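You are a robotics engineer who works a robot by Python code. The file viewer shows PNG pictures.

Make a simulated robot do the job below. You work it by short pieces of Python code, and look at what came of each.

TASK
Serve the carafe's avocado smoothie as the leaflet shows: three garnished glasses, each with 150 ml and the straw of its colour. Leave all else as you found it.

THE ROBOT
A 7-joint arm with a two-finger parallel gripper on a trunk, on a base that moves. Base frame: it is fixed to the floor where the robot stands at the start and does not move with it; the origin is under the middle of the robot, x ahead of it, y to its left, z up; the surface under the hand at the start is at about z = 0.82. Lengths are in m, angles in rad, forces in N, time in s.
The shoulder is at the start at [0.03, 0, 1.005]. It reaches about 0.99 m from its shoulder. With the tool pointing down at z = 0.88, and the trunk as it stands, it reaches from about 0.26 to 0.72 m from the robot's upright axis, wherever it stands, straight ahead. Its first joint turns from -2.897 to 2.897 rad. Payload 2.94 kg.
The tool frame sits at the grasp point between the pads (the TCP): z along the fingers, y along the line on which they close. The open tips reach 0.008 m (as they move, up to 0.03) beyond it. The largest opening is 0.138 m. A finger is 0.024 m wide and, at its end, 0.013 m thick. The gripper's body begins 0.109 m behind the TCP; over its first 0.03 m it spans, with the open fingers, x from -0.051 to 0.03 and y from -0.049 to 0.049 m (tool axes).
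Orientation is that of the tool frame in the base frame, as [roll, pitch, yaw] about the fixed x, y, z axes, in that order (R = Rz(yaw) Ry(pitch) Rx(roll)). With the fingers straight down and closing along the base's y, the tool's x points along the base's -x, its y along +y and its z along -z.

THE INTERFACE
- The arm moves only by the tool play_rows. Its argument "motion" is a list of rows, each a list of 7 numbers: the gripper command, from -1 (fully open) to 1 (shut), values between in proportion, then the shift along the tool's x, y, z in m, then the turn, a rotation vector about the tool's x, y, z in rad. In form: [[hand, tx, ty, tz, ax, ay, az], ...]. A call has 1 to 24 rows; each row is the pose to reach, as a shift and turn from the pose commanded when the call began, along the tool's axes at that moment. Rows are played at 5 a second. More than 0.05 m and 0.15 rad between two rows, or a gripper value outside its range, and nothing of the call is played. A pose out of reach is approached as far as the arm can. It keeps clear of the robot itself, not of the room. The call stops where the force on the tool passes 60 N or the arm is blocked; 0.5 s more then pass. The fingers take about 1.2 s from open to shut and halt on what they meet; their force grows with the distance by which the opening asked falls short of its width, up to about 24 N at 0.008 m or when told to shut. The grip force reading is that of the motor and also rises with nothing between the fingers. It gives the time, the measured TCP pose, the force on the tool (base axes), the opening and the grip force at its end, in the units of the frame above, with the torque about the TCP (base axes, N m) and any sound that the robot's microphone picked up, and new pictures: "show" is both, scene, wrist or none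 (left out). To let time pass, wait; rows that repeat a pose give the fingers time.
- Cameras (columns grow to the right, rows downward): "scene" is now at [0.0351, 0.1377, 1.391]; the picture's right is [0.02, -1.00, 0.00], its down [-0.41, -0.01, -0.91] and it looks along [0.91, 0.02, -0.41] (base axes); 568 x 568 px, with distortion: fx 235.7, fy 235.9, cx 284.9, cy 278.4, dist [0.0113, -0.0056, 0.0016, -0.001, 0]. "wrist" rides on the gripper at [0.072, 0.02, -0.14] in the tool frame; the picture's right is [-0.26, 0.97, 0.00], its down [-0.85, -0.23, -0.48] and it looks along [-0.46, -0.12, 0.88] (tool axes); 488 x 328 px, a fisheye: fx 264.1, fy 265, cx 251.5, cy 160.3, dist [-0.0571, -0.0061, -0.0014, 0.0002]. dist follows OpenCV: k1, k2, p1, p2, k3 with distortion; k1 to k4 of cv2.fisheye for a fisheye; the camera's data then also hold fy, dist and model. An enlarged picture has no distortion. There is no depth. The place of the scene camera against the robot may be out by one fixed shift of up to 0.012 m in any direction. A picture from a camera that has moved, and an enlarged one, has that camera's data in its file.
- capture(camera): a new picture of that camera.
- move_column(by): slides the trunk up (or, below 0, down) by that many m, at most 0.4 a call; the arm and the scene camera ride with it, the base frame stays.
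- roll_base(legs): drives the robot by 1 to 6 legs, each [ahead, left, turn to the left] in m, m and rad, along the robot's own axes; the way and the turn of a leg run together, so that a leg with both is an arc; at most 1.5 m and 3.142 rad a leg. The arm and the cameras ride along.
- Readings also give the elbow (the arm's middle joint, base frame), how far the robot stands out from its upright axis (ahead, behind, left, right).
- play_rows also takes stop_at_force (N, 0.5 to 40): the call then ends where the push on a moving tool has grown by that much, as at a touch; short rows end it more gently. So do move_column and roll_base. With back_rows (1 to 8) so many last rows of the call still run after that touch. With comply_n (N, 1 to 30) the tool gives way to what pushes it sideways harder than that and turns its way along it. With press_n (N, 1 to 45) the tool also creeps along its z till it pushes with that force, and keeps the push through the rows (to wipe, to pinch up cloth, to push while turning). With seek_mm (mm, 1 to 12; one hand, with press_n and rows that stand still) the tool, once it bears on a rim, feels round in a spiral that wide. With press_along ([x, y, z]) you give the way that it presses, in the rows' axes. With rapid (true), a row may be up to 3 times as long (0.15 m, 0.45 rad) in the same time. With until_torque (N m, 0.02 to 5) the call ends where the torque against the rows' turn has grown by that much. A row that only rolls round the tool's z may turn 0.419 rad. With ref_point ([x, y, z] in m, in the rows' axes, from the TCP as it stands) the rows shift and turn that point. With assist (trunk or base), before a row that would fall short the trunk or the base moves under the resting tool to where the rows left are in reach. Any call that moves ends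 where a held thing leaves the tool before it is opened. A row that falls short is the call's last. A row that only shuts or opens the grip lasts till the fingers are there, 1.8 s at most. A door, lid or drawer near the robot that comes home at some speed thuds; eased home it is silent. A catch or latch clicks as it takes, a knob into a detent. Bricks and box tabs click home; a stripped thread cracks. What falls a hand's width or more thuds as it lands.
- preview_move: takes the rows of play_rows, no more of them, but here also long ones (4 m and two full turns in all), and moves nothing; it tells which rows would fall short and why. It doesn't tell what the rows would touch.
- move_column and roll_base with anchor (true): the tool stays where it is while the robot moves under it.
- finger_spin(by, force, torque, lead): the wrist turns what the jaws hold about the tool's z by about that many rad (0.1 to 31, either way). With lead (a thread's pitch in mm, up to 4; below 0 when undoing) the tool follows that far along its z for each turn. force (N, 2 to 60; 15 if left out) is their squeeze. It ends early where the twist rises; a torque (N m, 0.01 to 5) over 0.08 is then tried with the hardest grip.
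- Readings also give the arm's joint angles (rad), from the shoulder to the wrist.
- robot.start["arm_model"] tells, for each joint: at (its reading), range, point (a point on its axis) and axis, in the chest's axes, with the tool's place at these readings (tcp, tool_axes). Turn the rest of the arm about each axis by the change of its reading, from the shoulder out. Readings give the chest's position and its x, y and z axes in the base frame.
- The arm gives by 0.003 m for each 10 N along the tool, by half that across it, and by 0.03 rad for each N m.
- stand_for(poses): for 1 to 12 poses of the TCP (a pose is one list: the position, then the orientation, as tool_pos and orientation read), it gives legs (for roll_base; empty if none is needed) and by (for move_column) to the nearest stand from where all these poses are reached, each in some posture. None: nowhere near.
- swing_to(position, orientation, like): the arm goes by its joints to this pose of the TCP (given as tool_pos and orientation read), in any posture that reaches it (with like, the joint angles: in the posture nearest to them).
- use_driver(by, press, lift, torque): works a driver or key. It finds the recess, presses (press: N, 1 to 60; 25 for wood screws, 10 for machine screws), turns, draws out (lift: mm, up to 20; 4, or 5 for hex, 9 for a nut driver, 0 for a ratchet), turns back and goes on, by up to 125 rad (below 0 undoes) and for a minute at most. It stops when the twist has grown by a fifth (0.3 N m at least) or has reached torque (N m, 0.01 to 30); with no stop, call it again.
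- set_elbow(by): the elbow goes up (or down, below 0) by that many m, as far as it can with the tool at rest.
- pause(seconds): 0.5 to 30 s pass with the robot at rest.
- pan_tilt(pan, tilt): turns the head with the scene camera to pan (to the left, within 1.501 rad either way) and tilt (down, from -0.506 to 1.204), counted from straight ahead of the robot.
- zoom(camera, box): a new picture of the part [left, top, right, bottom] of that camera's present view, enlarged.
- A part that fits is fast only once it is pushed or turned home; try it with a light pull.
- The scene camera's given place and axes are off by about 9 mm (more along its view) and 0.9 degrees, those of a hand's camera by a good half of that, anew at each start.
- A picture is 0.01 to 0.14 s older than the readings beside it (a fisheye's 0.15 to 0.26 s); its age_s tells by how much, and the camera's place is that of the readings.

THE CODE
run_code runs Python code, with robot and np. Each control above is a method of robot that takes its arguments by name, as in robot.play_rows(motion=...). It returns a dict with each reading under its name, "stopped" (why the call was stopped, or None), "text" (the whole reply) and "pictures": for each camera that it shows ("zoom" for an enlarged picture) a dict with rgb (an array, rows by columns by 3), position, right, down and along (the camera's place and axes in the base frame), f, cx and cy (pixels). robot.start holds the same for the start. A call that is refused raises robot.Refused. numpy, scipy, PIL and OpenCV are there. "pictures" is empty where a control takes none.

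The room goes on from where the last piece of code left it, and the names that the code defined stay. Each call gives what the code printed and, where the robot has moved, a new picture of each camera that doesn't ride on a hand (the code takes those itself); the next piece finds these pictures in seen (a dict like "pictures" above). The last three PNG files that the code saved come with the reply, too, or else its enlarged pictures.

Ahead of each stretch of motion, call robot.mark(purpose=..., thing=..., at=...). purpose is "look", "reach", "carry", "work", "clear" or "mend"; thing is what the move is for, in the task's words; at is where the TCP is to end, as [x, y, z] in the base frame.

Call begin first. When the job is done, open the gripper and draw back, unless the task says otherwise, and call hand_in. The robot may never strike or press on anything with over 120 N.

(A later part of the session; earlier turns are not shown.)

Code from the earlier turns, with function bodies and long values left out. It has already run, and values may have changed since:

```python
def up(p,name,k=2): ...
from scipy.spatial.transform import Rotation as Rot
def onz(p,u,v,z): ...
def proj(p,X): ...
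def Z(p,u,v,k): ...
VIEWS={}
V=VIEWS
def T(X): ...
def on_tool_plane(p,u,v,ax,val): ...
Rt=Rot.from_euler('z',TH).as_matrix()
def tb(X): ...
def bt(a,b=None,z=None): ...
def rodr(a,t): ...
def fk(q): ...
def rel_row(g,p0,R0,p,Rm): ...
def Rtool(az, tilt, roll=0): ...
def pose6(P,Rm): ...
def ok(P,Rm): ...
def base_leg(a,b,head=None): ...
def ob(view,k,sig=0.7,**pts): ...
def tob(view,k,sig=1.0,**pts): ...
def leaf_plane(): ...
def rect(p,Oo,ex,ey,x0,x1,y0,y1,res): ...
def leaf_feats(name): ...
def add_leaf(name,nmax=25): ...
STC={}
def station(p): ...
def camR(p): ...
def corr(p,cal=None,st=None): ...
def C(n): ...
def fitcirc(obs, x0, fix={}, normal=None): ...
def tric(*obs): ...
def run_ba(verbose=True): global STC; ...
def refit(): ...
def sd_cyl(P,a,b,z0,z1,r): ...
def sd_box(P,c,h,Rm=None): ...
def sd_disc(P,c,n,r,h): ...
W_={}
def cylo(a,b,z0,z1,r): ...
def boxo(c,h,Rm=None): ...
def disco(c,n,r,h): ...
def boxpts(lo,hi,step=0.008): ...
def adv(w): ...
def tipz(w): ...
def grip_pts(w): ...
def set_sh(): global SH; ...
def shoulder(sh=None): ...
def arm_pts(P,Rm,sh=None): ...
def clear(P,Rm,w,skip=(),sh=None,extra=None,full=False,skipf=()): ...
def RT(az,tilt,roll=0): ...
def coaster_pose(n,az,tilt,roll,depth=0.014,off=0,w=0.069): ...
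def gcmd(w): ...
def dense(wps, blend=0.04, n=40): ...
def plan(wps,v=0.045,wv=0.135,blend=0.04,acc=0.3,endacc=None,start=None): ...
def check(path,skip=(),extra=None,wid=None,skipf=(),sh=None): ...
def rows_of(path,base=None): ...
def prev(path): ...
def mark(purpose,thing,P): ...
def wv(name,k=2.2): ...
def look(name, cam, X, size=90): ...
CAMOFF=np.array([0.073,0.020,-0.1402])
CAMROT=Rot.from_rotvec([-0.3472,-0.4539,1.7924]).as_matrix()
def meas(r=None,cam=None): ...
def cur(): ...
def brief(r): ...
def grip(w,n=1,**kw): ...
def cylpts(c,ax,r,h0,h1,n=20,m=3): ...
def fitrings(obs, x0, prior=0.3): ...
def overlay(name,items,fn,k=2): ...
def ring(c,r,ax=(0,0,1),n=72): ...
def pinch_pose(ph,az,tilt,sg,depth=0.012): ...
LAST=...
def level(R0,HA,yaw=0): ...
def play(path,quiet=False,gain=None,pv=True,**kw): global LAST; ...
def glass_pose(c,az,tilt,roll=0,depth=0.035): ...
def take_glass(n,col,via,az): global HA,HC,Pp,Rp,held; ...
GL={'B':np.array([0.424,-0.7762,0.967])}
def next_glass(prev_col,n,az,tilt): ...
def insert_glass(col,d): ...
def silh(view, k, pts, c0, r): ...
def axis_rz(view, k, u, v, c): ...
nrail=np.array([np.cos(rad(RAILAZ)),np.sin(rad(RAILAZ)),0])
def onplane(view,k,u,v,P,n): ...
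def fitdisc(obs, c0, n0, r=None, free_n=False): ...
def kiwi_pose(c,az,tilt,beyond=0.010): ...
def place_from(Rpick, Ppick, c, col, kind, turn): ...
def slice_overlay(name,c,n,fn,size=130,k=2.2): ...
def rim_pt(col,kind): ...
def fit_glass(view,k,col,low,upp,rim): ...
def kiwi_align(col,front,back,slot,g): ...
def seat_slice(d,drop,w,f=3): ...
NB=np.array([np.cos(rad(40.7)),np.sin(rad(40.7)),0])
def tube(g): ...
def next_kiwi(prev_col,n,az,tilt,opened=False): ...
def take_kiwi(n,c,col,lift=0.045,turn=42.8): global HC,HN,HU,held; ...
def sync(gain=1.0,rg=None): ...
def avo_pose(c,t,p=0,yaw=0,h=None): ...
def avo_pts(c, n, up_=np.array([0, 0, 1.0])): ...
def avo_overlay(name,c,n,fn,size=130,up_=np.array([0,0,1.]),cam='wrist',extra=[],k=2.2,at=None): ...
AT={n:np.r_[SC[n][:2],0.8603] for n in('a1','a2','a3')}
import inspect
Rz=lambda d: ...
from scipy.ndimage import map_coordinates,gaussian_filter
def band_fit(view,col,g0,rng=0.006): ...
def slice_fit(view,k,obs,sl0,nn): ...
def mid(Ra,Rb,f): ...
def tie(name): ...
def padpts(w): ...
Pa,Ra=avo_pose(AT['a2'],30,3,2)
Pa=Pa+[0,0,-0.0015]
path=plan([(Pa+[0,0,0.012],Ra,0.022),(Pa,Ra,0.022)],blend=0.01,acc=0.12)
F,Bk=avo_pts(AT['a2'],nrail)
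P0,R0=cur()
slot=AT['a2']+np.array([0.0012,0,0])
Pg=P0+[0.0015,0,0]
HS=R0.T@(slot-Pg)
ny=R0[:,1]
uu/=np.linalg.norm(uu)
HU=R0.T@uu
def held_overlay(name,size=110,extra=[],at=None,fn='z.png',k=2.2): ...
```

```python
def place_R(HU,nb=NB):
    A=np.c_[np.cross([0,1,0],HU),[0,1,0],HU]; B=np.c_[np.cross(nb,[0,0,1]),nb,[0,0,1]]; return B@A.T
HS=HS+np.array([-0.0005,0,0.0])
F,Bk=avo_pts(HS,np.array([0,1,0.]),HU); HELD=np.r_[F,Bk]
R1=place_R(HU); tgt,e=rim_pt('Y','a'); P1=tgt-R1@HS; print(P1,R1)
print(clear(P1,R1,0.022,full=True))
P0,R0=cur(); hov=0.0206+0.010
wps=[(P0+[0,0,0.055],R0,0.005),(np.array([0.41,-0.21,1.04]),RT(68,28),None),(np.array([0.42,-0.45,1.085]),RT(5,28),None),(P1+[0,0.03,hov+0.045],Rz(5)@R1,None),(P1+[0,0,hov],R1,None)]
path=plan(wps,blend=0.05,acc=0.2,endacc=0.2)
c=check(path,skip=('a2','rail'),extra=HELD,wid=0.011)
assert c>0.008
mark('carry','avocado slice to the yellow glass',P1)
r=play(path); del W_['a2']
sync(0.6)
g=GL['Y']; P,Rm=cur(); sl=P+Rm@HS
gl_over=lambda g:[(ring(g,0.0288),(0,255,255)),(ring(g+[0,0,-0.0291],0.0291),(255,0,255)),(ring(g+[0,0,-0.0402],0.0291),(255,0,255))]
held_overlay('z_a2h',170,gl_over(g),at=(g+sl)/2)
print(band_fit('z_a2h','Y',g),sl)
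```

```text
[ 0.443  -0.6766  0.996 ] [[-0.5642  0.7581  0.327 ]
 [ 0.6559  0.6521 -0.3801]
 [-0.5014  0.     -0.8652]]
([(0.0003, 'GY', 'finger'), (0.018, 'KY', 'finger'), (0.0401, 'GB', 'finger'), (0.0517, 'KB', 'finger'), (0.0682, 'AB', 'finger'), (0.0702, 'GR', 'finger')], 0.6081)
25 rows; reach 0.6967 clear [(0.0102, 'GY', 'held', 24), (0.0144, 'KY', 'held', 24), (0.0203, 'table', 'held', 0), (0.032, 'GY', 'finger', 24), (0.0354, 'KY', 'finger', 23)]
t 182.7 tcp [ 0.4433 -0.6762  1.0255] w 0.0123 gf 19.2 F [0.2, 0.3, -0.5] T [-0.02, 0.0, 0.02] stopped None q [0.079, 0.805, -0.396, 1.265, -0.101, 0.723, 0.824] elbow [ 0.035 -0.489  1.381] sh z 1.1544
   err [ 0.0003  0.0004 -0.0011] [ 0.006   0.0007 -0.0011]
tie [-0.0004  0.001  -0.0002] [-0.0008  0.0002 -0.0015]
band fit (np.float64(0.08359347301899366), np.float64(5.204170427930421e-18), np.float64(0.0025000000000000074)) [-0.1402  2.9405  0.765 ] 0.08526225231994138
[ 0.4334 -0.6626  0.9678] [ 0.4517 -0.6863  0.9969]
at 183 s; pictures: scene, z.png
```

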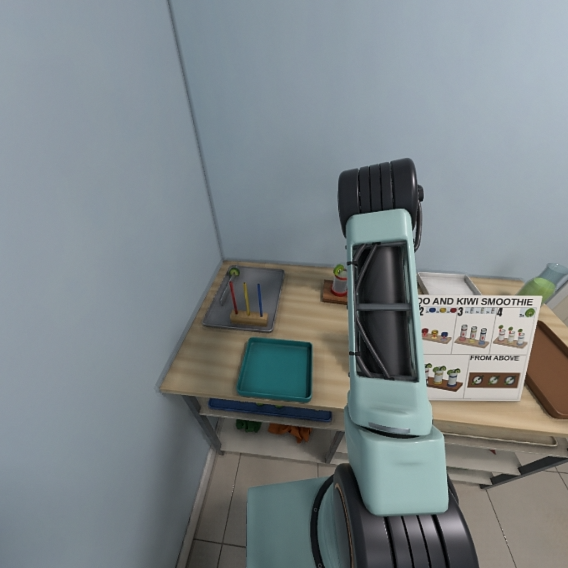

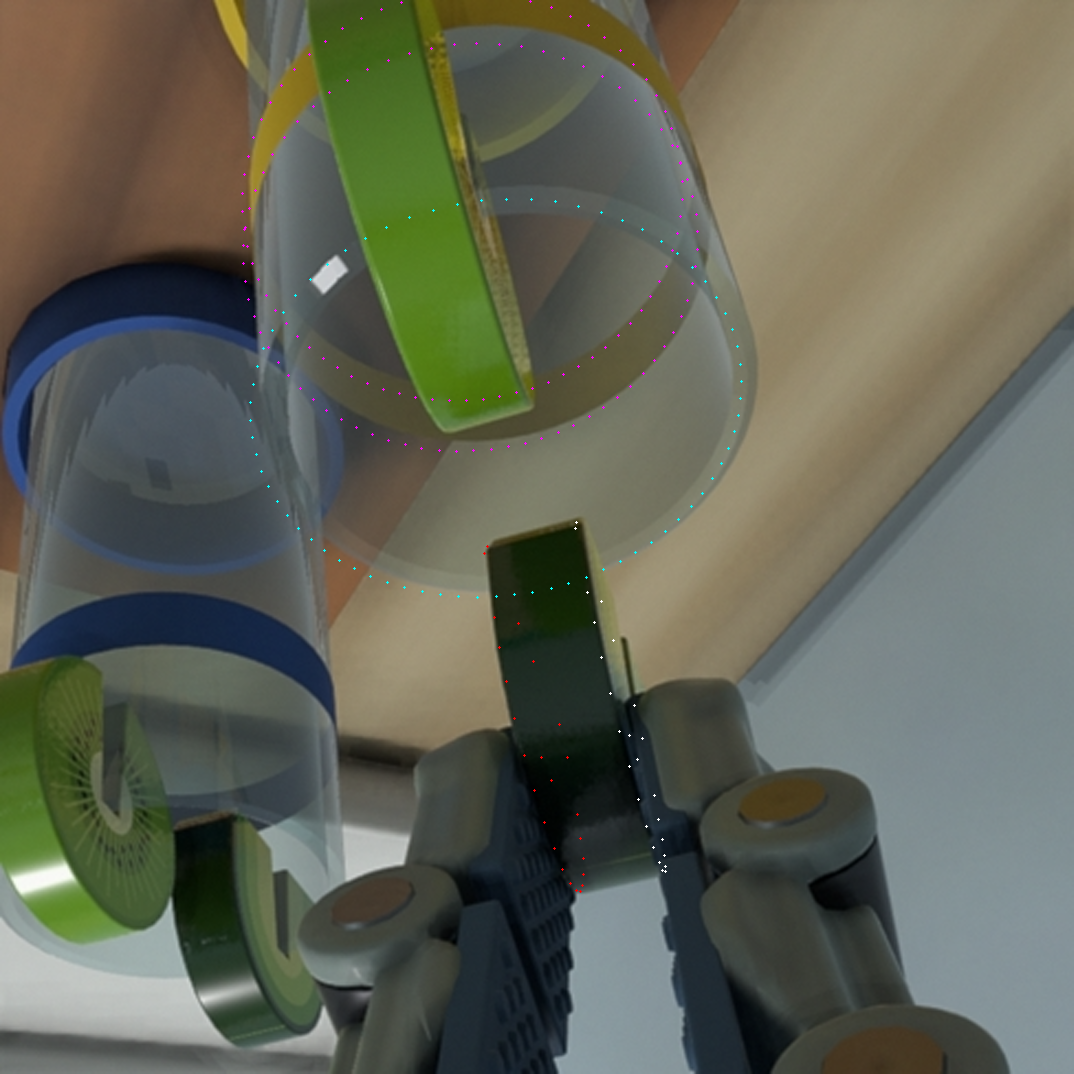

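```python
def edge_fit(view,g0,col,zsd=0.001,show=None,k=2.2,use_rim=True):
    # refine the glass's place by edges along the rim and the band's borders
    p=C(view); im=np.asarray(p['rgb']).astype(float); ims=np.stack([gaussian_filter(im[...,i],0.7) for i in range(3)],-1)
    t=np.linspace(0,2*np.pi,180,endpoint=False); u=np.c_[np.cos(t),np.sin(t),0*t]
    def pr(X): return proj(p,(Rt@X.T).T+bt(np.zeros(3)))
    def samp(uv): return np.stack([map_coordinates(ims[...,i],[uv[:,1],uv[:,0]],order=1,mode='constant',cval=np.nan) for i in range(3)],-1)
    rings=[(0.0291,-0.0291,1),(0.0291,-0.0402,1)]+([(0.0288,0,1),(0.026,0,0.5)] if use_rim else [])
    def sc(x):
        c=np.array(g0)+np.array(x)/1000; s=0
        for r_,dz,w in rings:
            uv=pr(c+u*r_+[0,0,dz]); tn=np.roll(uv,-1,0)-np.roll(uv,1,0); nn_=np.c_[tn[:,1],-tn[:,0]]; nn_/=np.linalg.norm(nn_,axis=1)[:,None]
            d=np.linalg.norm(samp(uv+nn_)-samp(uv-nn_),axis=1); s+=w*np.nansum(np.minimum(d,14))/180
        return s
    from scipy.optimize import minimize
    out=[]
    for z in np.arange(-3,3.1,1.0):
        b=max((sc([x,y,z]),x,y) for x in np.arange(-4,4.1,0.5) for y in np.arange(-4,4.1,0.5))
        s=minimize(lambda x:-sc([x[0],x[1],z]),b[1:],method='Nelder-Mead',options=dict(initial_simplex=np.array(b[1:])+np.r_[np.zeros((1,2)),np.eye(2)*0.3])); out.append((round(-s.fun,2),np.round(np.array(g0)+np.r_[s.x,z]/1000,4)))
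    for o in out: print(o)
    return max(out,key=lambda o:o[0])[1]
gq=edge_fit('z_a2h',np.array([0.4334,-0.6626,0.967]),'Y')
overlay('z_a2h',gl_over(gq)+[(ring(gq,0.026),(0,255,0))],'z.png',2.2)
```

```text
(np.float64(26.21), array([ 0.4355, -0.6648,  0.964 ]))
(np.float64(28.86), array([ 0.4346, -0.6644,  0.965 ]))
(np.float64(30.76), array([ 0.4344, -0.664 ,  0.966 ]))
(np.float64(33.25), array([ 0.4343, -0.6636,  0.967 ]))
(np.float64(33.85), array([ 0.4339, -0.663 ,  0.968 ]))
(np.float64(32.38), array([ 0.433 , -0.6619,  0.969 ]))
(np.float64(30.06), array([ 0.4326, -0.6615,  0.97  ]))
at 183 s; pictures: z.png
```

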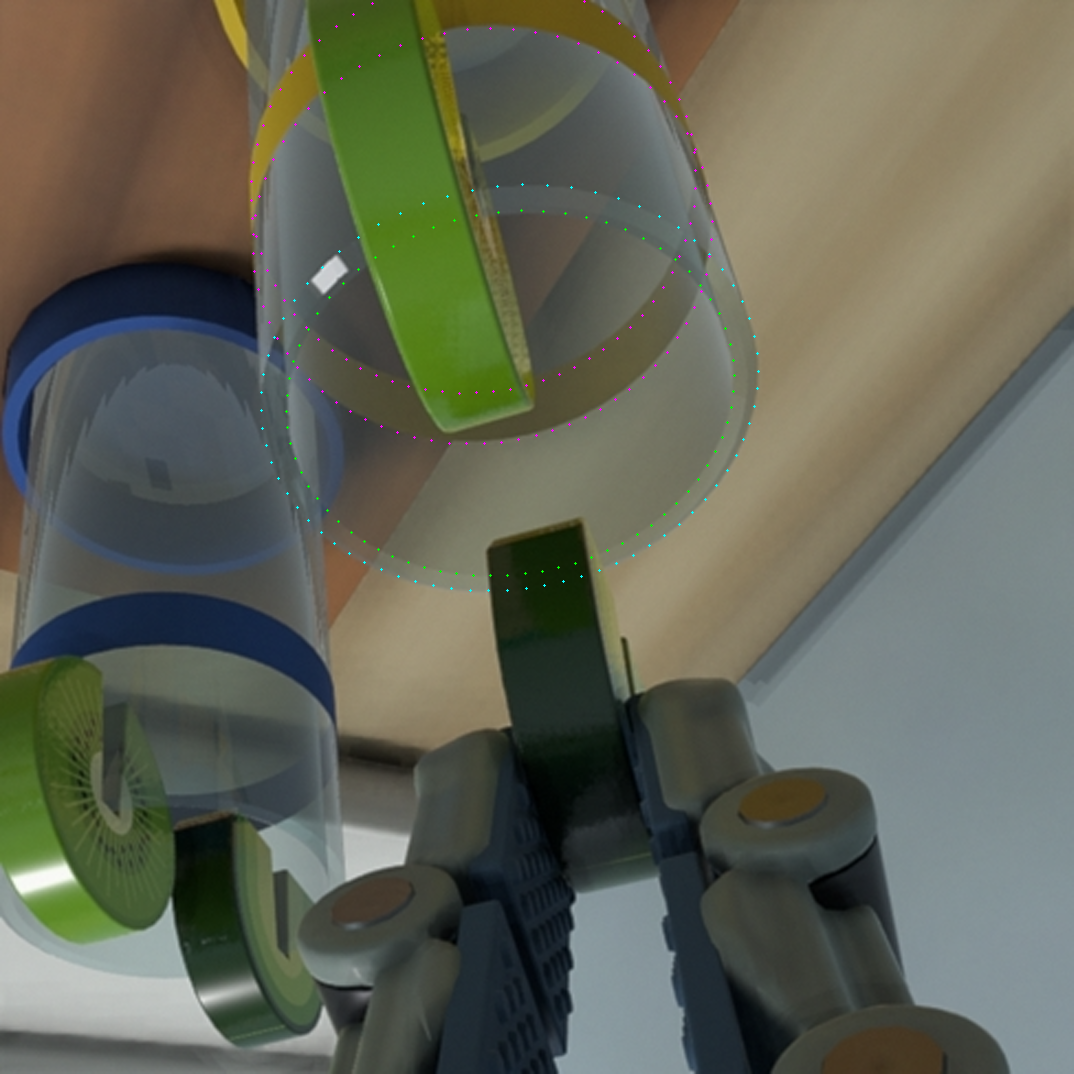

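```python
g=np.array([0.4341,-0.6633,0.9676]); d=g+0.0277*e-sl; print(d)
r=seat_slice(d,-d[2],0.005,f=3.5)
P,Rm=cur(); sl=P+Rm@HS; print(sl)
held_overlay('z_a2s',170,gl_over(g),at=(g+sl)/2+[0,0,-0.01])
gq=edge_fit('z_a2s',g,'Y')
```

```text
[ 0.0004  0.002  -0.0293]
t 184.9 tcp [ 0.4442 -0.6759  0.9956] w 0.0122 gf 18.9 F [0.7, 0.8, 0.8] T [0.01, -0.02, -0.03] stopped stopped in row 9: the force on the tool changed by as much as was asked; the commanded pose now lies on the row's line, as far along as the tool got q [0.075, 0.846, -0.398, 1.285, -0.098, 0.668, 0.841] elbow [ 0.045 -0.484  1.37 ] sh z 1.1544
  | stopped in row 9: the force on the tool changed by as much as was asked; the commanded pose now lies on the row's line, as far along as the tool got
   err [ 0.0004 -0.0012  0.0127] [0.002  0.0027 0.0003]
went down 0.030339499161880945 expected 0.029331656521260352
[ 0.4528 -0.6851  0.9668]
tie [-0.0004 -0.0003 -0.0006] [-0.0017 -0.0013 -0.0009]
(np.float64(27.47), array([ 0.4353, -0.6645,  0.9646]))
(np.float64(28.73), array([ 0.4346, -0.6641,  0.9656]))
(np.float64(29.92), array([ 0.4338, -0.6637,  0.9666]))
(np.float64(31.26), array([ 0.4336, -0.6635,  0.9676]))
(np.float64(31.35), array([ 0.4331, -0.6625,  0.9686]))
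(np.float64(28.28), array([ 0.4327, -0.6626,  0.9696]))
(np.float64(26.7), array([ 0.4319, -0.6619,  0.9706]))
at 185 s; pictures: scene, z.png
```

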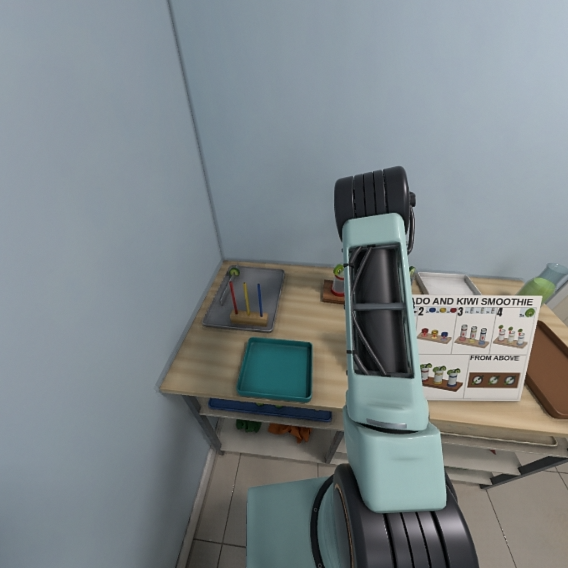

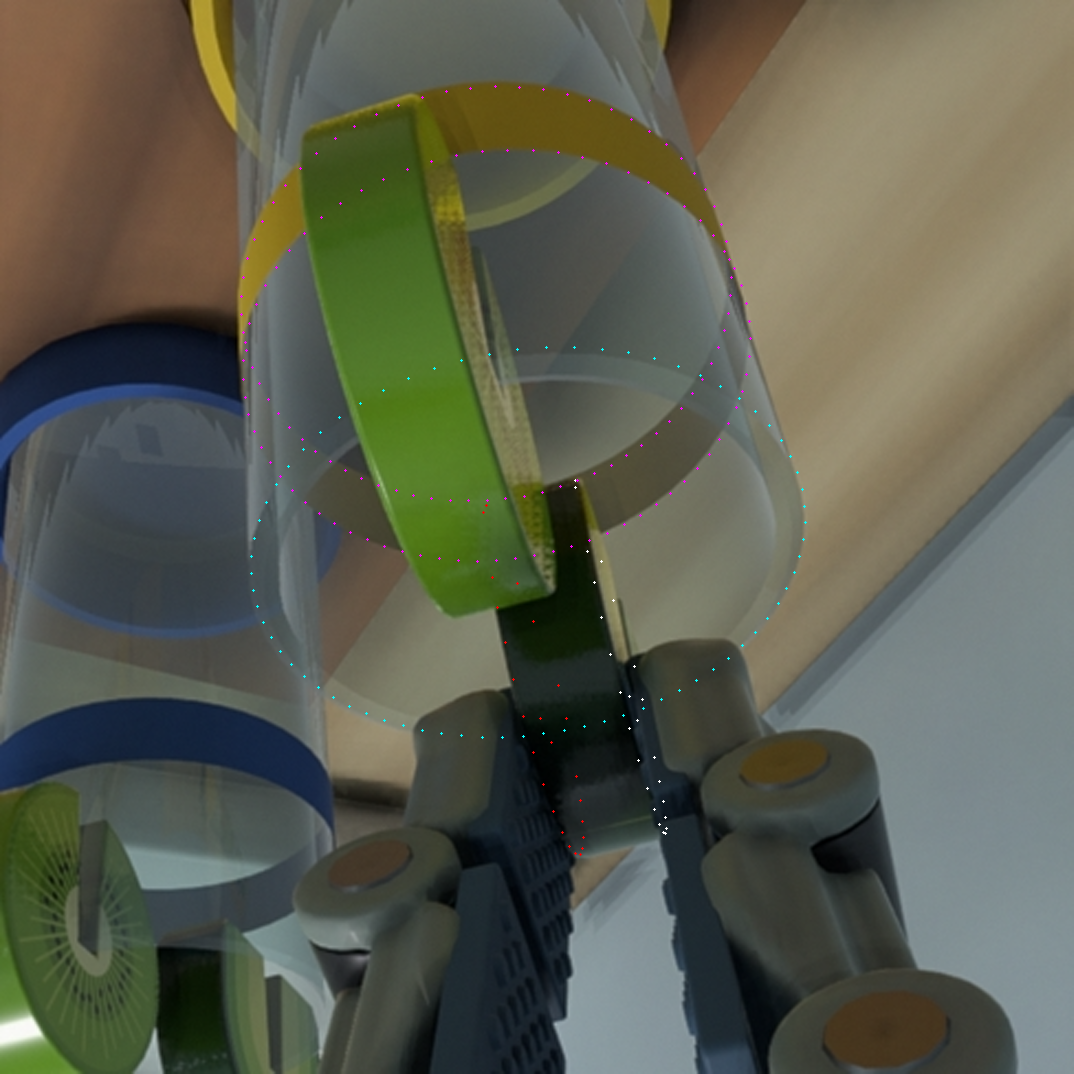

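```python
GL['Y']=np.array([0.4337,-0.6637,0.967]); tgt,e=rim_pt('Y','a')
W_['GY']=tube(GL['Y']); W_['AY']=disco(tgt+[0,0,-0.0068],NB,0.0215,0.0055)
AT['a3']=np.array([0.5020,-0.1060,0.859])
for t,p,yaw in [(38,12,8),(40,12,8),(42,11,8),(45,10,8),(40,13,8),(40,14,8),(45,11,8),(48,9,8),(35,15,8)]:
    P,Rm=avo_pose(AT['a3'],t,p,yaw); P=P+[0.0014,0,0]
    th=np.degrees(np.arccos(abs(Rm[:,1]@nrail)))
    ny=Rm[:,1]; uu=np.array([0,0,1.])-ny*ny[2]; uu/=np.linalg.norm(uu); HU_=Rm.T@uu; HS_=Rm.T@(AT['a3']-P); HS_[1]=0
    R1=place_R(HU_); tg,_=rim_pt('R','a'); P1=tg-R1@HS_
    print(t,p,yaw,round(th,1),clear(P,Rm,0.021,skip=('a3',)),HS_,'\n     ',clear(P1,R1,0.02,skip=('a3',)),robot.preview_move(motion=rows_of([(P+[0,-0.1,0.12],Rm,0.02),(P,Rm,0.02)]))['text'][:150])
```

```text
38 12 8 14.4 ([(0.0022, 'rail', 'finger'), (0.0325, 'table', 'finger'), (0.0749, 'sB', 'arm')], 0.7089) [0.0067 0.     0.0326] 
      ([(0.0017, 'GR', 'finger'), (0.0183, 'KR', 'finger'), (0.0437, 'GY', 'finger')], 0.5889) every row is in reach
40 12 8 14.4 ([(0.0023, 'rail', 'finger'), (0.0325, 'table', 'finger'), (0.076, 'sB', 'arm')], 0.707) [0.0072 0.     0.0326] 
      ([(0.0017, 'GR', 'finger'), (0.0175, 'KR', 'finger'), (0.0441, 'GY', 'finger')], 0.5841) every row is in reach
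42 11 8 13.6 ([(0.0027, 'rail', 'finger'), (0.033, 'table', 'finger'), (0.075, 'sB', 'arm')], 0.7087) [0.0077 0.     0.0326] 
      ([(0.0018, 'GR', 'finger'), (0.0169, 'KR', 'finger'), (0.0445, 'GY', 'finger')], 0.58) every row is in reach
45 10 8 12.8 ([(0.0033, 'rail', 'finger'), (0.0334, 'table', 'finger'), (0.0742, 'sB', 'arm')], 0.7098) [0.0084 0.     0.0326] 
      ([(0.002, 'GR', 'finger'), (0.016, 'KR', 'finger'), (0.0452, 'GY', 'finger')], 0.574) every row is in reach
40 13 8 15.2 ([(0.002, 'rail', 'finger'), (0.0322, 'table', 'finger'), (0.0772, 'sB', 'arm')], 0.7036) [0.0071 0.     0.0325] 
      ([(0.0016, 'GR', 'finger'), (0.0174, 'KR', 'finger'), (0.0441, 'GY', 'finger')], 0.5838) every row is in reach
40 14 8 16.1 ([(0.0017, 'rail', 'finger'), (0.0318, 'table', 'finger'), (0.0779, 'sB', 'arm')], 0.7002) [0.0071 0.     0.0325] 
      ([(0.0015, 'GR', 'finger'), (0.0173, 'KR', 'finger'), (0.0441, 'GY', 'finger')], 0.5834) every row is in reach
45 11 8 13.6 ([(0.0029, 'rail', 'finger'), (0.033, 'table', 'finger'), (0.0743, 'table', 'body')], 0.7067) [0.0084 0.     0.0325] 
      ([(0.0019, 'GR', 'finger'), (0.0159, 'KR', 'finger'), (0.0452, 'GY', 'finger')], 0.5737) every row is in reach
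48 9 8 12.0 ([(0.0039, 'rail', 'finger'), (0.0339, 'table', 'finger'), (0.0677, 'table', 'body')], 0.7114) [0.0091 0.     0.0325] 
      ([(0.0021, 'GR', 'finger'), (0.0148, 'KR', 'finger'), (0.0458, 'GY', 'finger')], 0.5685) every row is in reach
35 15 8 17.0 ([(0.0017, 'rail', 'finger'), (0.0313, 'table', 'finger'), (0.0775, 'wallL', 'finger')], 0.7016) [0.0059 0.     0.0323] 
      ([(0.0014, 'GR', 'finger'), (0.0188, 'KR', 'finger'), (0.0431, 'GY', 'finger')], 0.5952) every row is in reach
at 185 s; pictures: scene
```

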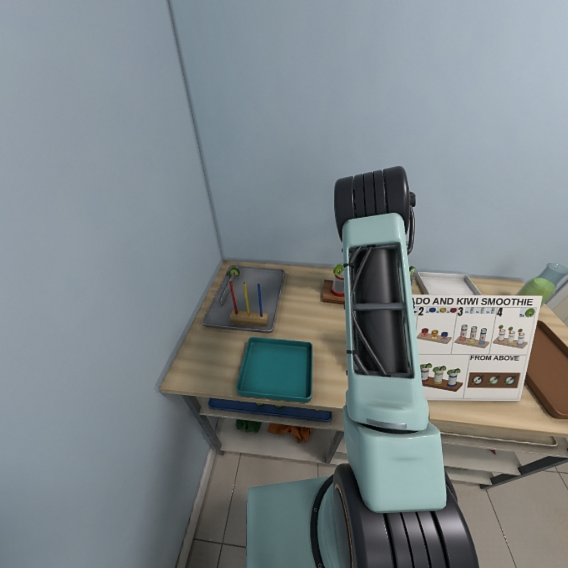

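```python
P0,R0=cur()
Pa,Ra=avo_pose(AT['a3'],42,13,8); Pa=Pa+[0.0014,0,0]; print(Pa,clear(Pa,Ra,0.023,skip=('a3',)))
wps=[(P0+[0,0,0.055],R0,0.021),(np.array([0.45,-0.48,1.08]),RT(10,33),None),(np.array([0.475,-0.21,1.02]),mid(RT(40,36),Ra,0.75),0.024),(Pa+[-0.002,0,0.07],Ra,None),(Pa+[0,0,0.028],Ra,None)]
path=plan(wps,start=(P0+[0,0,0.0005],R0,0.020),blend=0.05,acc=0.25,endacc=0.2)
c=check(path,skipf=('AY','GY')); prev(path)
assert c>0.006
mark('clear','avocado slice on the yellow glass',P0+[0,0,0.055])
r=play([(P0+[0,0,0.0005],R0,0.020)],gain=0)
r=play(path[:3],gain=0,quiet=True)
mark('reach','third avocado slice',Pa)
r=play(path[3:])
sync(1)
look('z_a3','wrist',AT['a3'],130); tie('z_a3')
F,Bk=avo_pts(AT['a3'],nrail); overlay('z_a3',[(F,(255,0,0)),(Bk,(255,255,255)),(padpts(LAST['width']),(255,255,0))],'z.png',2.2)
look('s_B','scene',GL['Y'],90); up(V['s_B'],'s.png',2)
```

```text
[ 0.4964 -0.1223  0.8879] ([(0.0017, 'rail', 'finger'), (0.0319, 'table', 'finger'), (0.0774, 'sB', 'arm')], 0.7021)
24 rows; reach 0.6996 clear [(0.0121, 'a3', 'finger', 23), (0.0218, 'KY', 'finger', 0), (0.0257, 'rail', 'finger', 23), (0.0454, 'GB', 'finger', 0), (0.0547, 'KB', 'finger', 0)]
every row is in reach
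t 185.9 tcp [ 0.4437 -0.6743  0.9969] w 0.0193 gf 0.0 F [0.1, -0.1, -0.2] T [0.0, -0.04, 0.01] stopped None q [0.073, 0.843, -0.398, 1.286, -0.098, 0.668, 0.841] elbow [ 0.044 -0.486  1.369] sh z 1.1544
   err [-0.0008  0.0013  0.0006] [0.0011 0.0003 0.0012]
t 191.8 tcp [ 0.4954 -0.122   0.9138] w 0.0231 gf 0.0 F [-0.7, 0.1, 0.3] T [-0.01, -0.01, -0.01] stopped None q [0.117, 1.438, 0.829, 0.606, -0.182, 0.728, -1.33] elbow [ 0.112 -0.451  1.179] sh z 1.1544
   err [-0.001   0.0003 -0.0021] [0.0036 0.0018 0.0016]
tie [ 0.0007 -0.0006 -0.0002] [ 0.0012  0.0002 -0.0035]
at 192 s; pictures: scene, z.png, s.png
```

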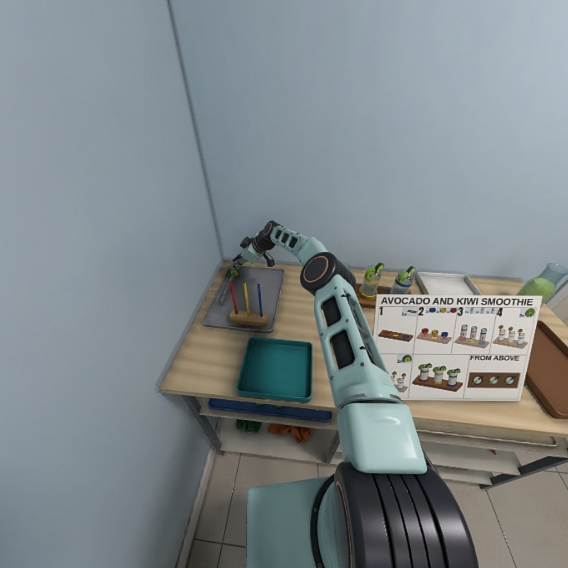

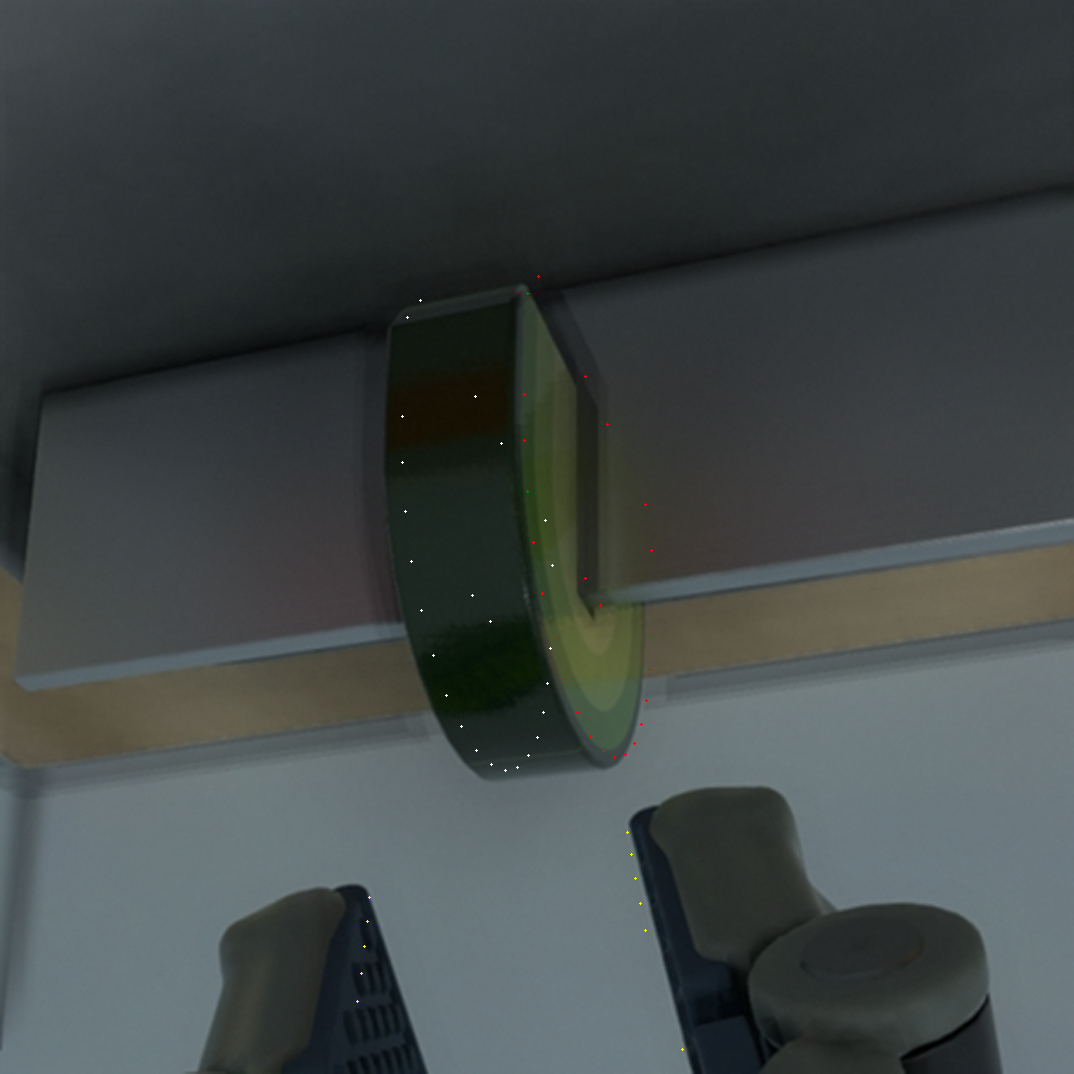

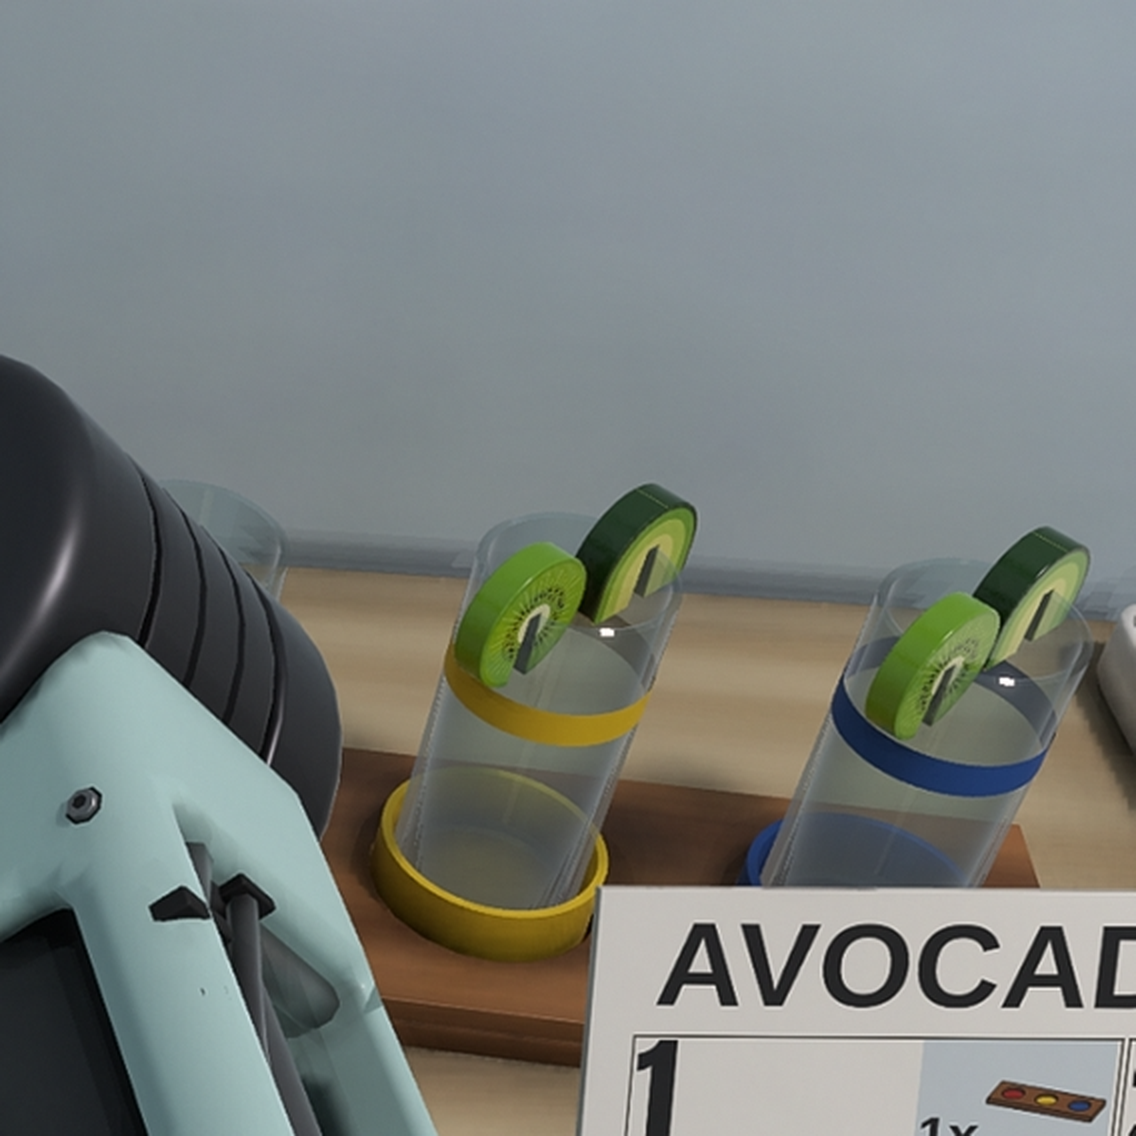

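```python
AT['a3']=np.array([0.5031,-0.1058,0.8598])
Pa,Ra=avo_pose(AT['a3'],42,13,8); Pa=Pa+[0.0012,0,0.0003]
P0,R0=cur(); print(Pa-P0)
path=plan([(Pa+[0,0,0.012],Ra,0.024),(Pa,Ra,0.024)],blend=0.01,acc=0.12)
print(len(path)); r=play(path,gain=0.3,stop_at_force=5)
look('z_a3','wrist',AT['a3'],110); tie('z_a3')
F,Bk=avo_pts(AT['a3'],nrail); overlay('z_a3',[(F,(255,0,0)),(Bk,(255,255,255)),(padpts(LAST['width']),(255,255,0))],'z.png',2.2)
P,Rm=cur(); print(Rm.T@(AT['a3']-P),Rm.T@(AT['a3']+[0,0,0.011]-P))
```

```text
[ 0.0024 -0.0004 -0.0259]
5
t 193.5 tcp [ 0.4972 -0.1215  0.8899] w 0.0231 gf 0.1 F [0.8, 0.1, 0.3] T [0.02, -0.02, -0.01] stopped None q [0.089, 1.496, 0.827, 0.532, -0.183, 0.74, -1.354] elbow [ 0.11  -0.445  1.156] sh z 1.1544
   err [-0.0001  0.0006  0.0017] [-0.0042  0.0012 -0.0007]
tie [-0.0011 -0.0011 -0.001 ] [-0.0041  0.0013 -0.0005]
[0.0077 0.0037 0.0323] [0.0003 0.0013 0.0246]
at 194 s; pictures: scene, z.png
```

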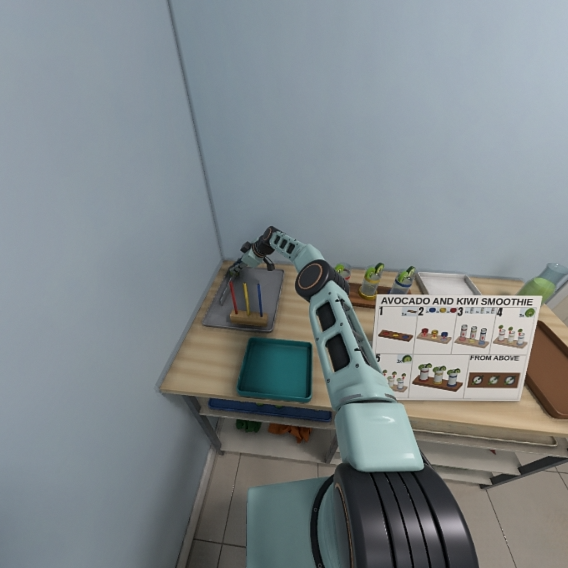

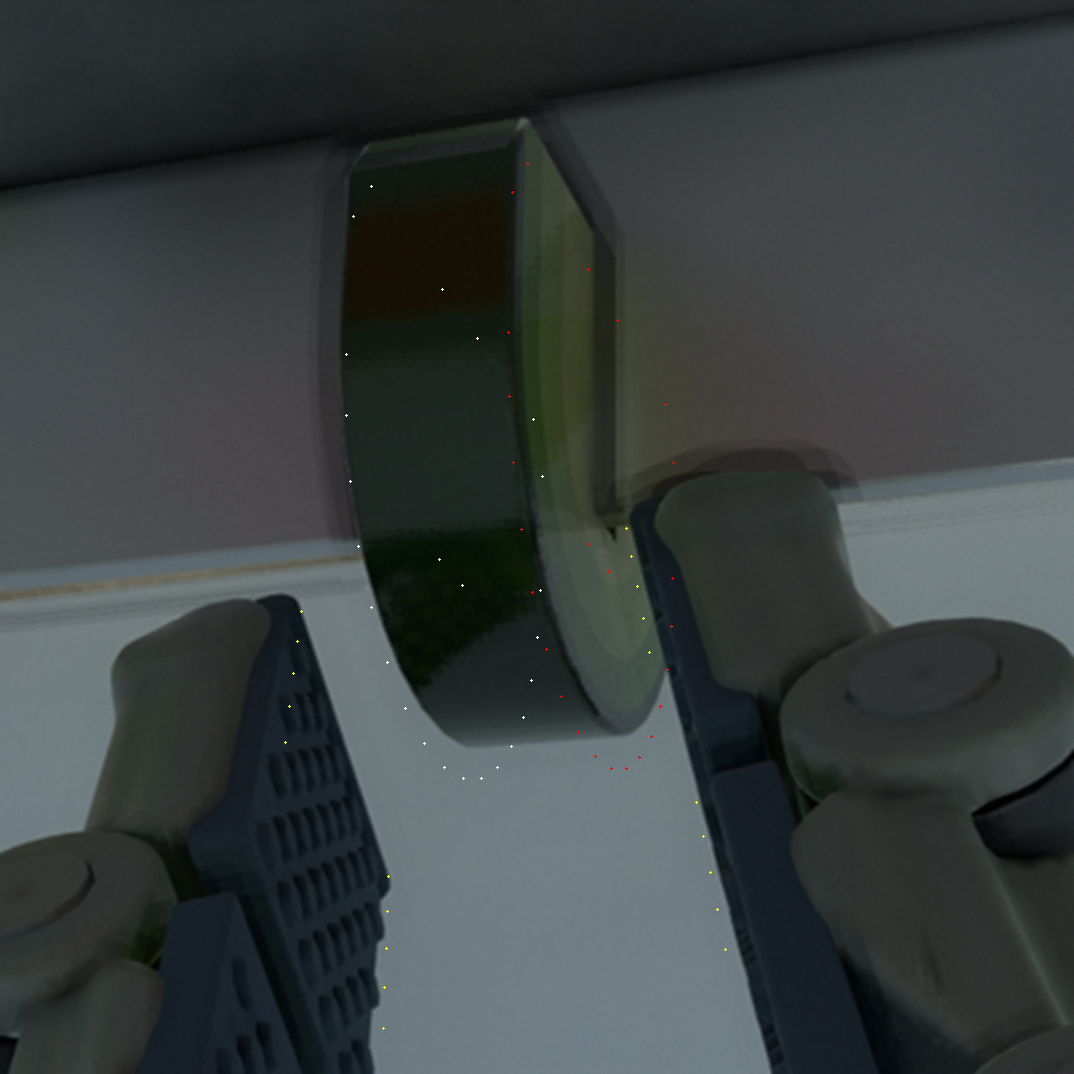

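```python
P0,R0=cur(); Pg=P0+[0,0,-0.002]+R0[:,1]*0.0008
r=play([(Pg,R0,0.019),(Pg,R0,0.015),(Pg,R0,0.011),(Pg,R0,0.005),(Pg,R0,0.005)],gain=0)
slot=AT['a3']+[0,0,-0.0022]
ny=R0[:,1]; uu=np.array([0,0,1.])-ny*ny[2]; uu/=np.linalg.norm(uu); HU=R0.T@uu
HS=R0.T@(slot-Pg); print(HS); HS[1]=0
held_overlay('z_a3g')
```

```text
t 194.9 tcp [ 0.4963 -0.1223  0.8877] w 0.0122 gf 17.6 F [0.9, 0.4, 0.3] T [0.02, 0.01, 0.0] stopped None q [0.094, 1.494, 0.827, 0.546, -0.182, 0.731, -1.356] elbow [ 0.113 -0.447  1.16 ] sh z 1.1544
  | mean force: [-0.2, 0.23, 0.1]
   err [-0.0003 -0.0006  0.0013] [-0.0029  0.0012 -0.0002]
[0.0078 0.003  0.0325]
tie [ 0.0002 -0.0003 -0.0025] [-0.0036 -0.0002 -0.0012]
at 195 s; pictures: scene, z.png
```

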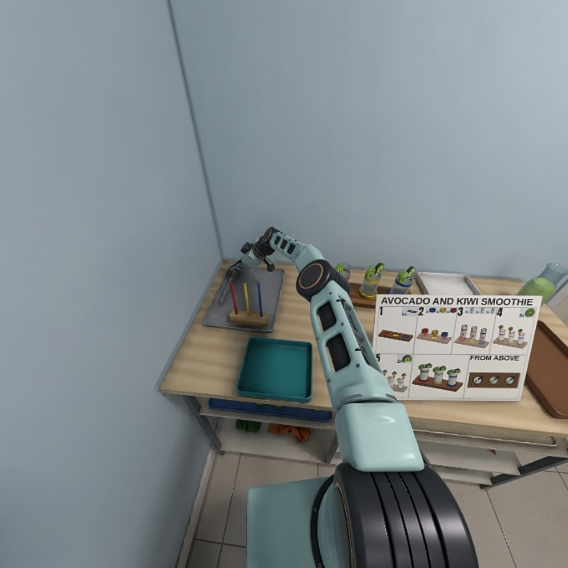

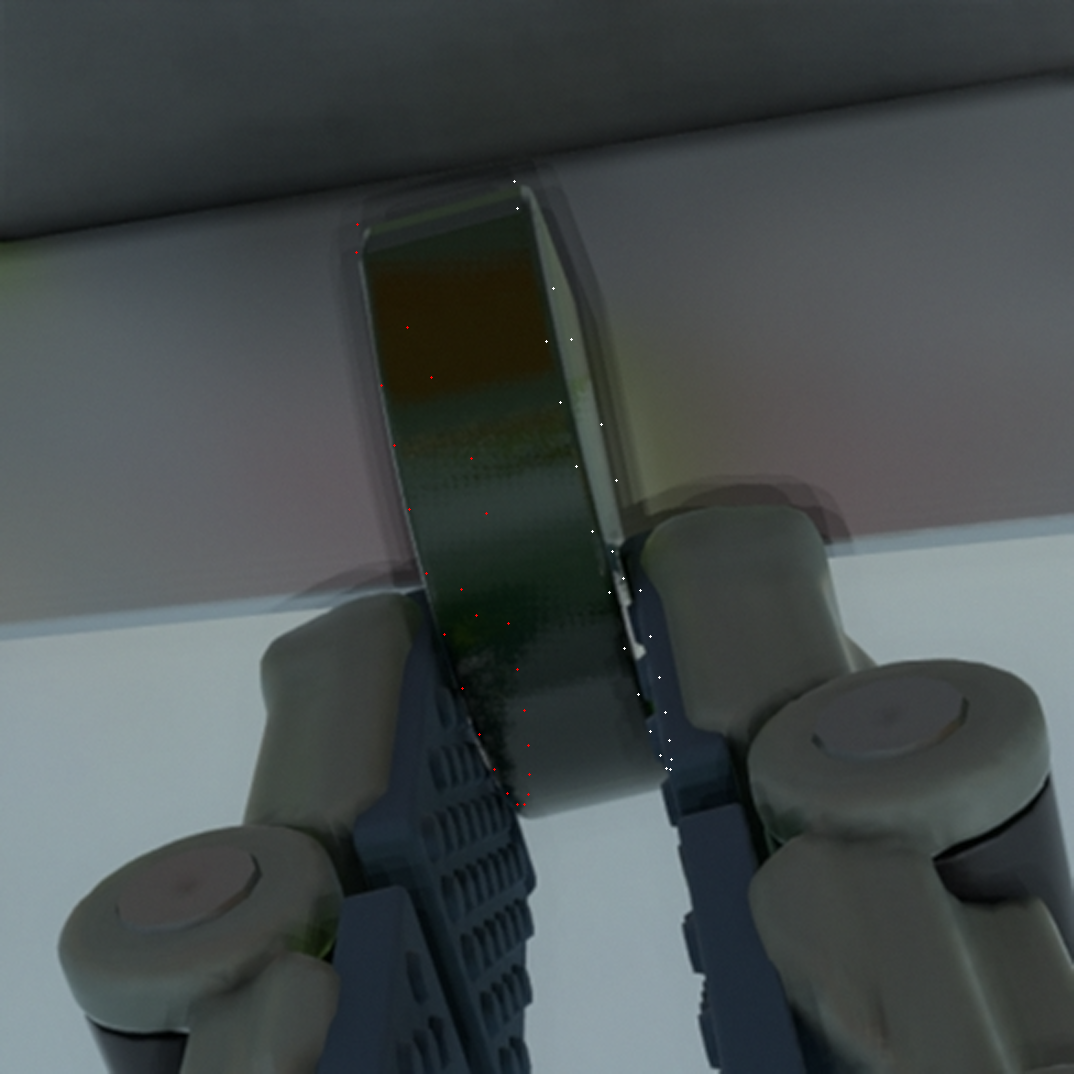

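```python
HS=HS+0.0007*HU
F,Bk=avo_pts(HS,np.array([0,1,0.]),HU); HELD=np.r_[F,Bk]
GL['R']=np.array([0.4400,-0.5525,0.967])
R1=place_R(HU); tgt,e=rim_pt('R','a'); P1=tgt-R1@HS; print(P1,R1)
print(clear(P1,R1,0.020,full=True))
P0,R0=cur(); hov=0.0206+0.010
wps=[(P0+[-0.004,0,0.055],R0,0.005),(np.array([0.47,-0.21,1.03]),mid(RT(40,38),R0,0.65),None),(np.array([0.44,-0.42,1.085]),RT(-5,40),None),(P1+[0,0.025,hov+0.045],Rz(5)@R1,None),(P1+[0,0,hov],R1,None)]
path=plan(wps,blend=0.05,acc=0.2,endacc=0.2)
c=check(path,skip=('a3','rail'),extra=HELD,wid=0.011)
print(robot.preview_move(motion=rows_of(path[1::2]+[(P1,R1,0.005)]))['text'])
assert c>0.008
mark('carry','avocado slice to the red glass',P1)
r=play(path); del W_['a3']
sync(0.6)
g=GL['R']; P,Rm=cur(); sl=P+Rm@HS
held_overlay('z_a3h',190,gl_over(g),at=(g+sl)/2+[0,0,-0.015])
gb=band_fit('z_a3h','R',g); print(gb,sl)
gq=edge_fit('z_a3h',np.r_[gb[:2],0.967],'R')
```

```text
[ 0.4469 -0.5605  0.9952] [[-0.4709  0.7581  0.4511]
 [ 0.5474  0.6521 -0.5245]
 [-0.6918 -0.     -0.7221]]
([(0.0011, 'GR', 'finger'), (0.016, 'KR', 'finger'), (0.044, 'GY', 'finger'), (0.0523, 'KY', 'finger'), (0.0719, 'AY', 'finger'), (0.0883, 'KR', 'body')], 0.5786)
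24 rows; reach 0.7015 clear [(0.0103, 'GR', 'held', 23), (0.0156, 'KR', 'held', 23), (0.02, 'table', 'held', 0), (0.0325, 'GR', 'finger', 23), (0.039, 'table', 'finger', 0)]
every row is in reach
t 200.2 tcp [ 0.4468 -0.5621  1.0257] w 0.0122 gf 18.1 F [0.5, 0.1, -1.0] T [0.05, 0.01, 0.03] stopped None q [-0.492, 0.948, -0.901, 1.436, 0.066, 0.559, 1.028] elbow [ 0.007 -0.336  1.345] sh z 1.1544
   err [-0.0001 -0.0015 -0.0001] [ 0.0005 -0.0032  0.0057]
tie [-0.0001  0.0007  0.0006] [ 0.0013 -0.0031 -0.0019]
band fit (np.float64(0.07232774787300597), np.float64(-0.003999999999999998), np.float64(0.0025000000000000074)) [-3.5195  2.2833 -0.8828] 0.07493617071004831
[ 0.4365 -0.5502  0.9661] [ 0.4582 -0.5744  0.9974]
(np.float64(30.61), array([ 0.438 , -0.5522,  0.964 ]))
(np.float64(32.31), array([ 0.4375, -0.5516,  0.965 ]))
(np.float64(33.99), array([ 0.437, -0.551,  0.966]))
(np.float64(35.69), array([ 0.4367, -0.5505,  0.967 ]))
(np.float64(34.89), array([ 0.4361, -0.5495,  0.968 ]))
(np.float64(30.07), array([ 0.4355, -0.5487,  0.969 ]))
(np.float64(28.96), array([ 0.4351, -0.5489,  0.97  ]))
at 200 s; pictures: scene, z.png
```

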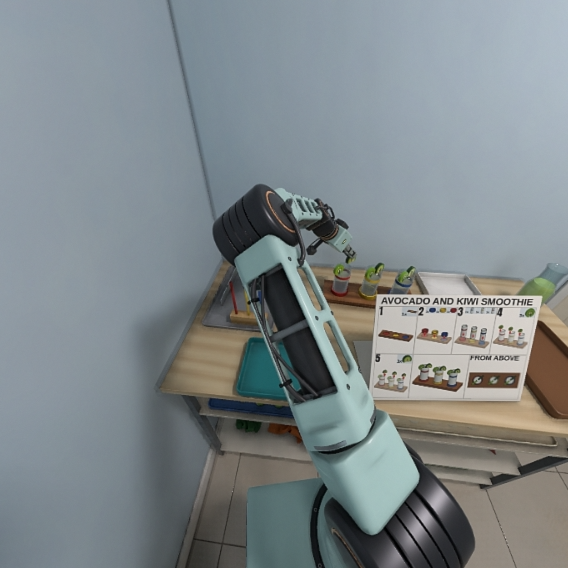

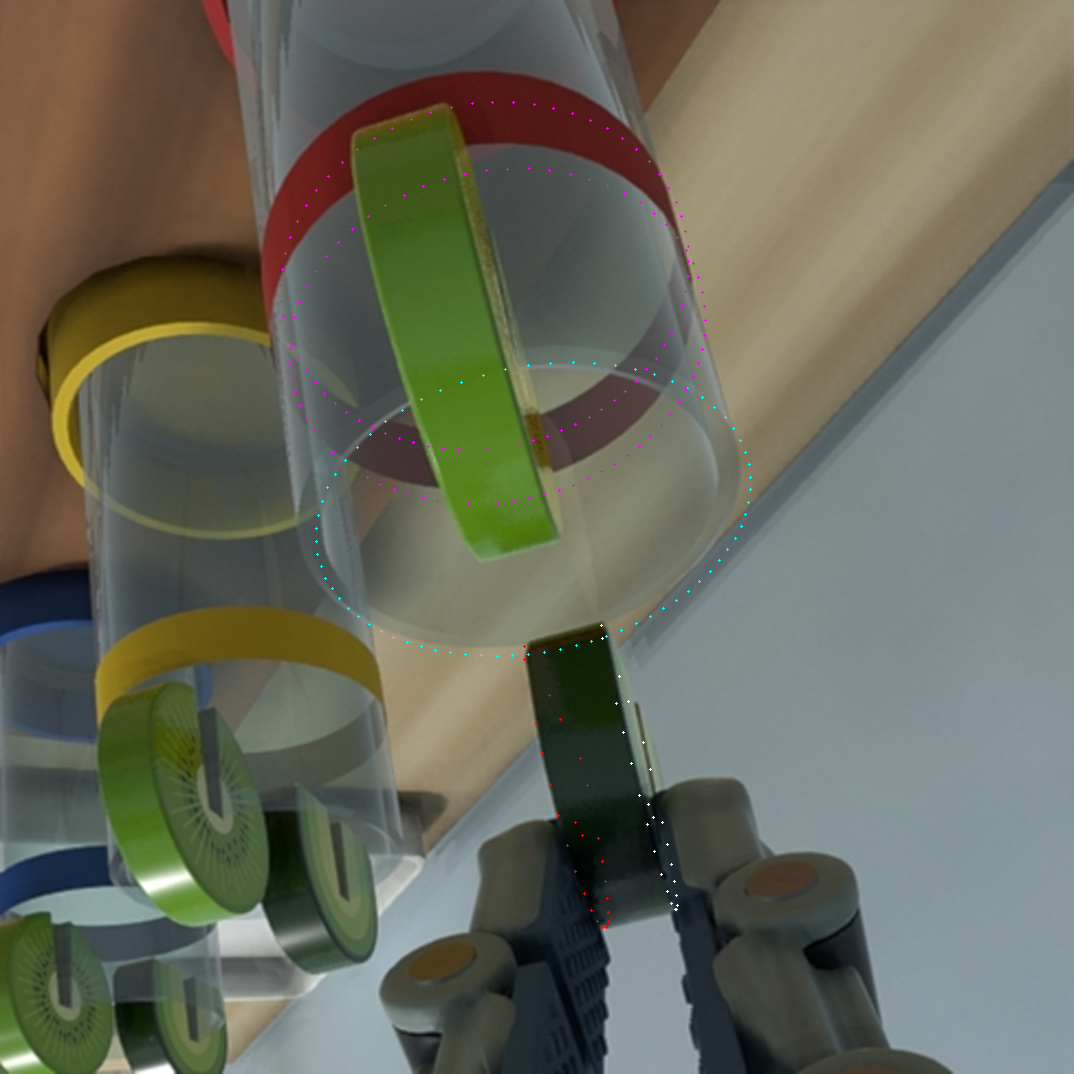

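```python
g=np.array([0.4366,-0.5503,0.9672])
look('s_a3h','scene',(g+sl)/2,44)
F,Bk=avo_pts(sl,Rm[:,1],Rm@HU); overlay('s_a3h',[(F,(255,0,0)),(Bk,(255,255,255))]+gl_over(g),'s.png',2.2)
gs=edge_fit('s_a3h',g,'R')
```

```text
(np.float64(32.37), array([ 0.4404, -0.5549,  0.9642]))
(np.float64(32.22), array([ 0.4396, -0.5542,  0.9652]))
(np.float64(32.77), array([ 0.4378, -0.5543,  0.9662]))
(np.float64(32.36), array([ 0.4371, -0.5538,  0.9672]))
(np.float64(33.06), array([ 0.4364, -0.5533,  0.9682]))
(np.float64(33.62), array([ 0.4352, -0.553 ,  0.9692]))
(np.float64(34.14), array([ 0.4341, -0.5529,  0.9702]))
at 200 s; pictures: s.png
```

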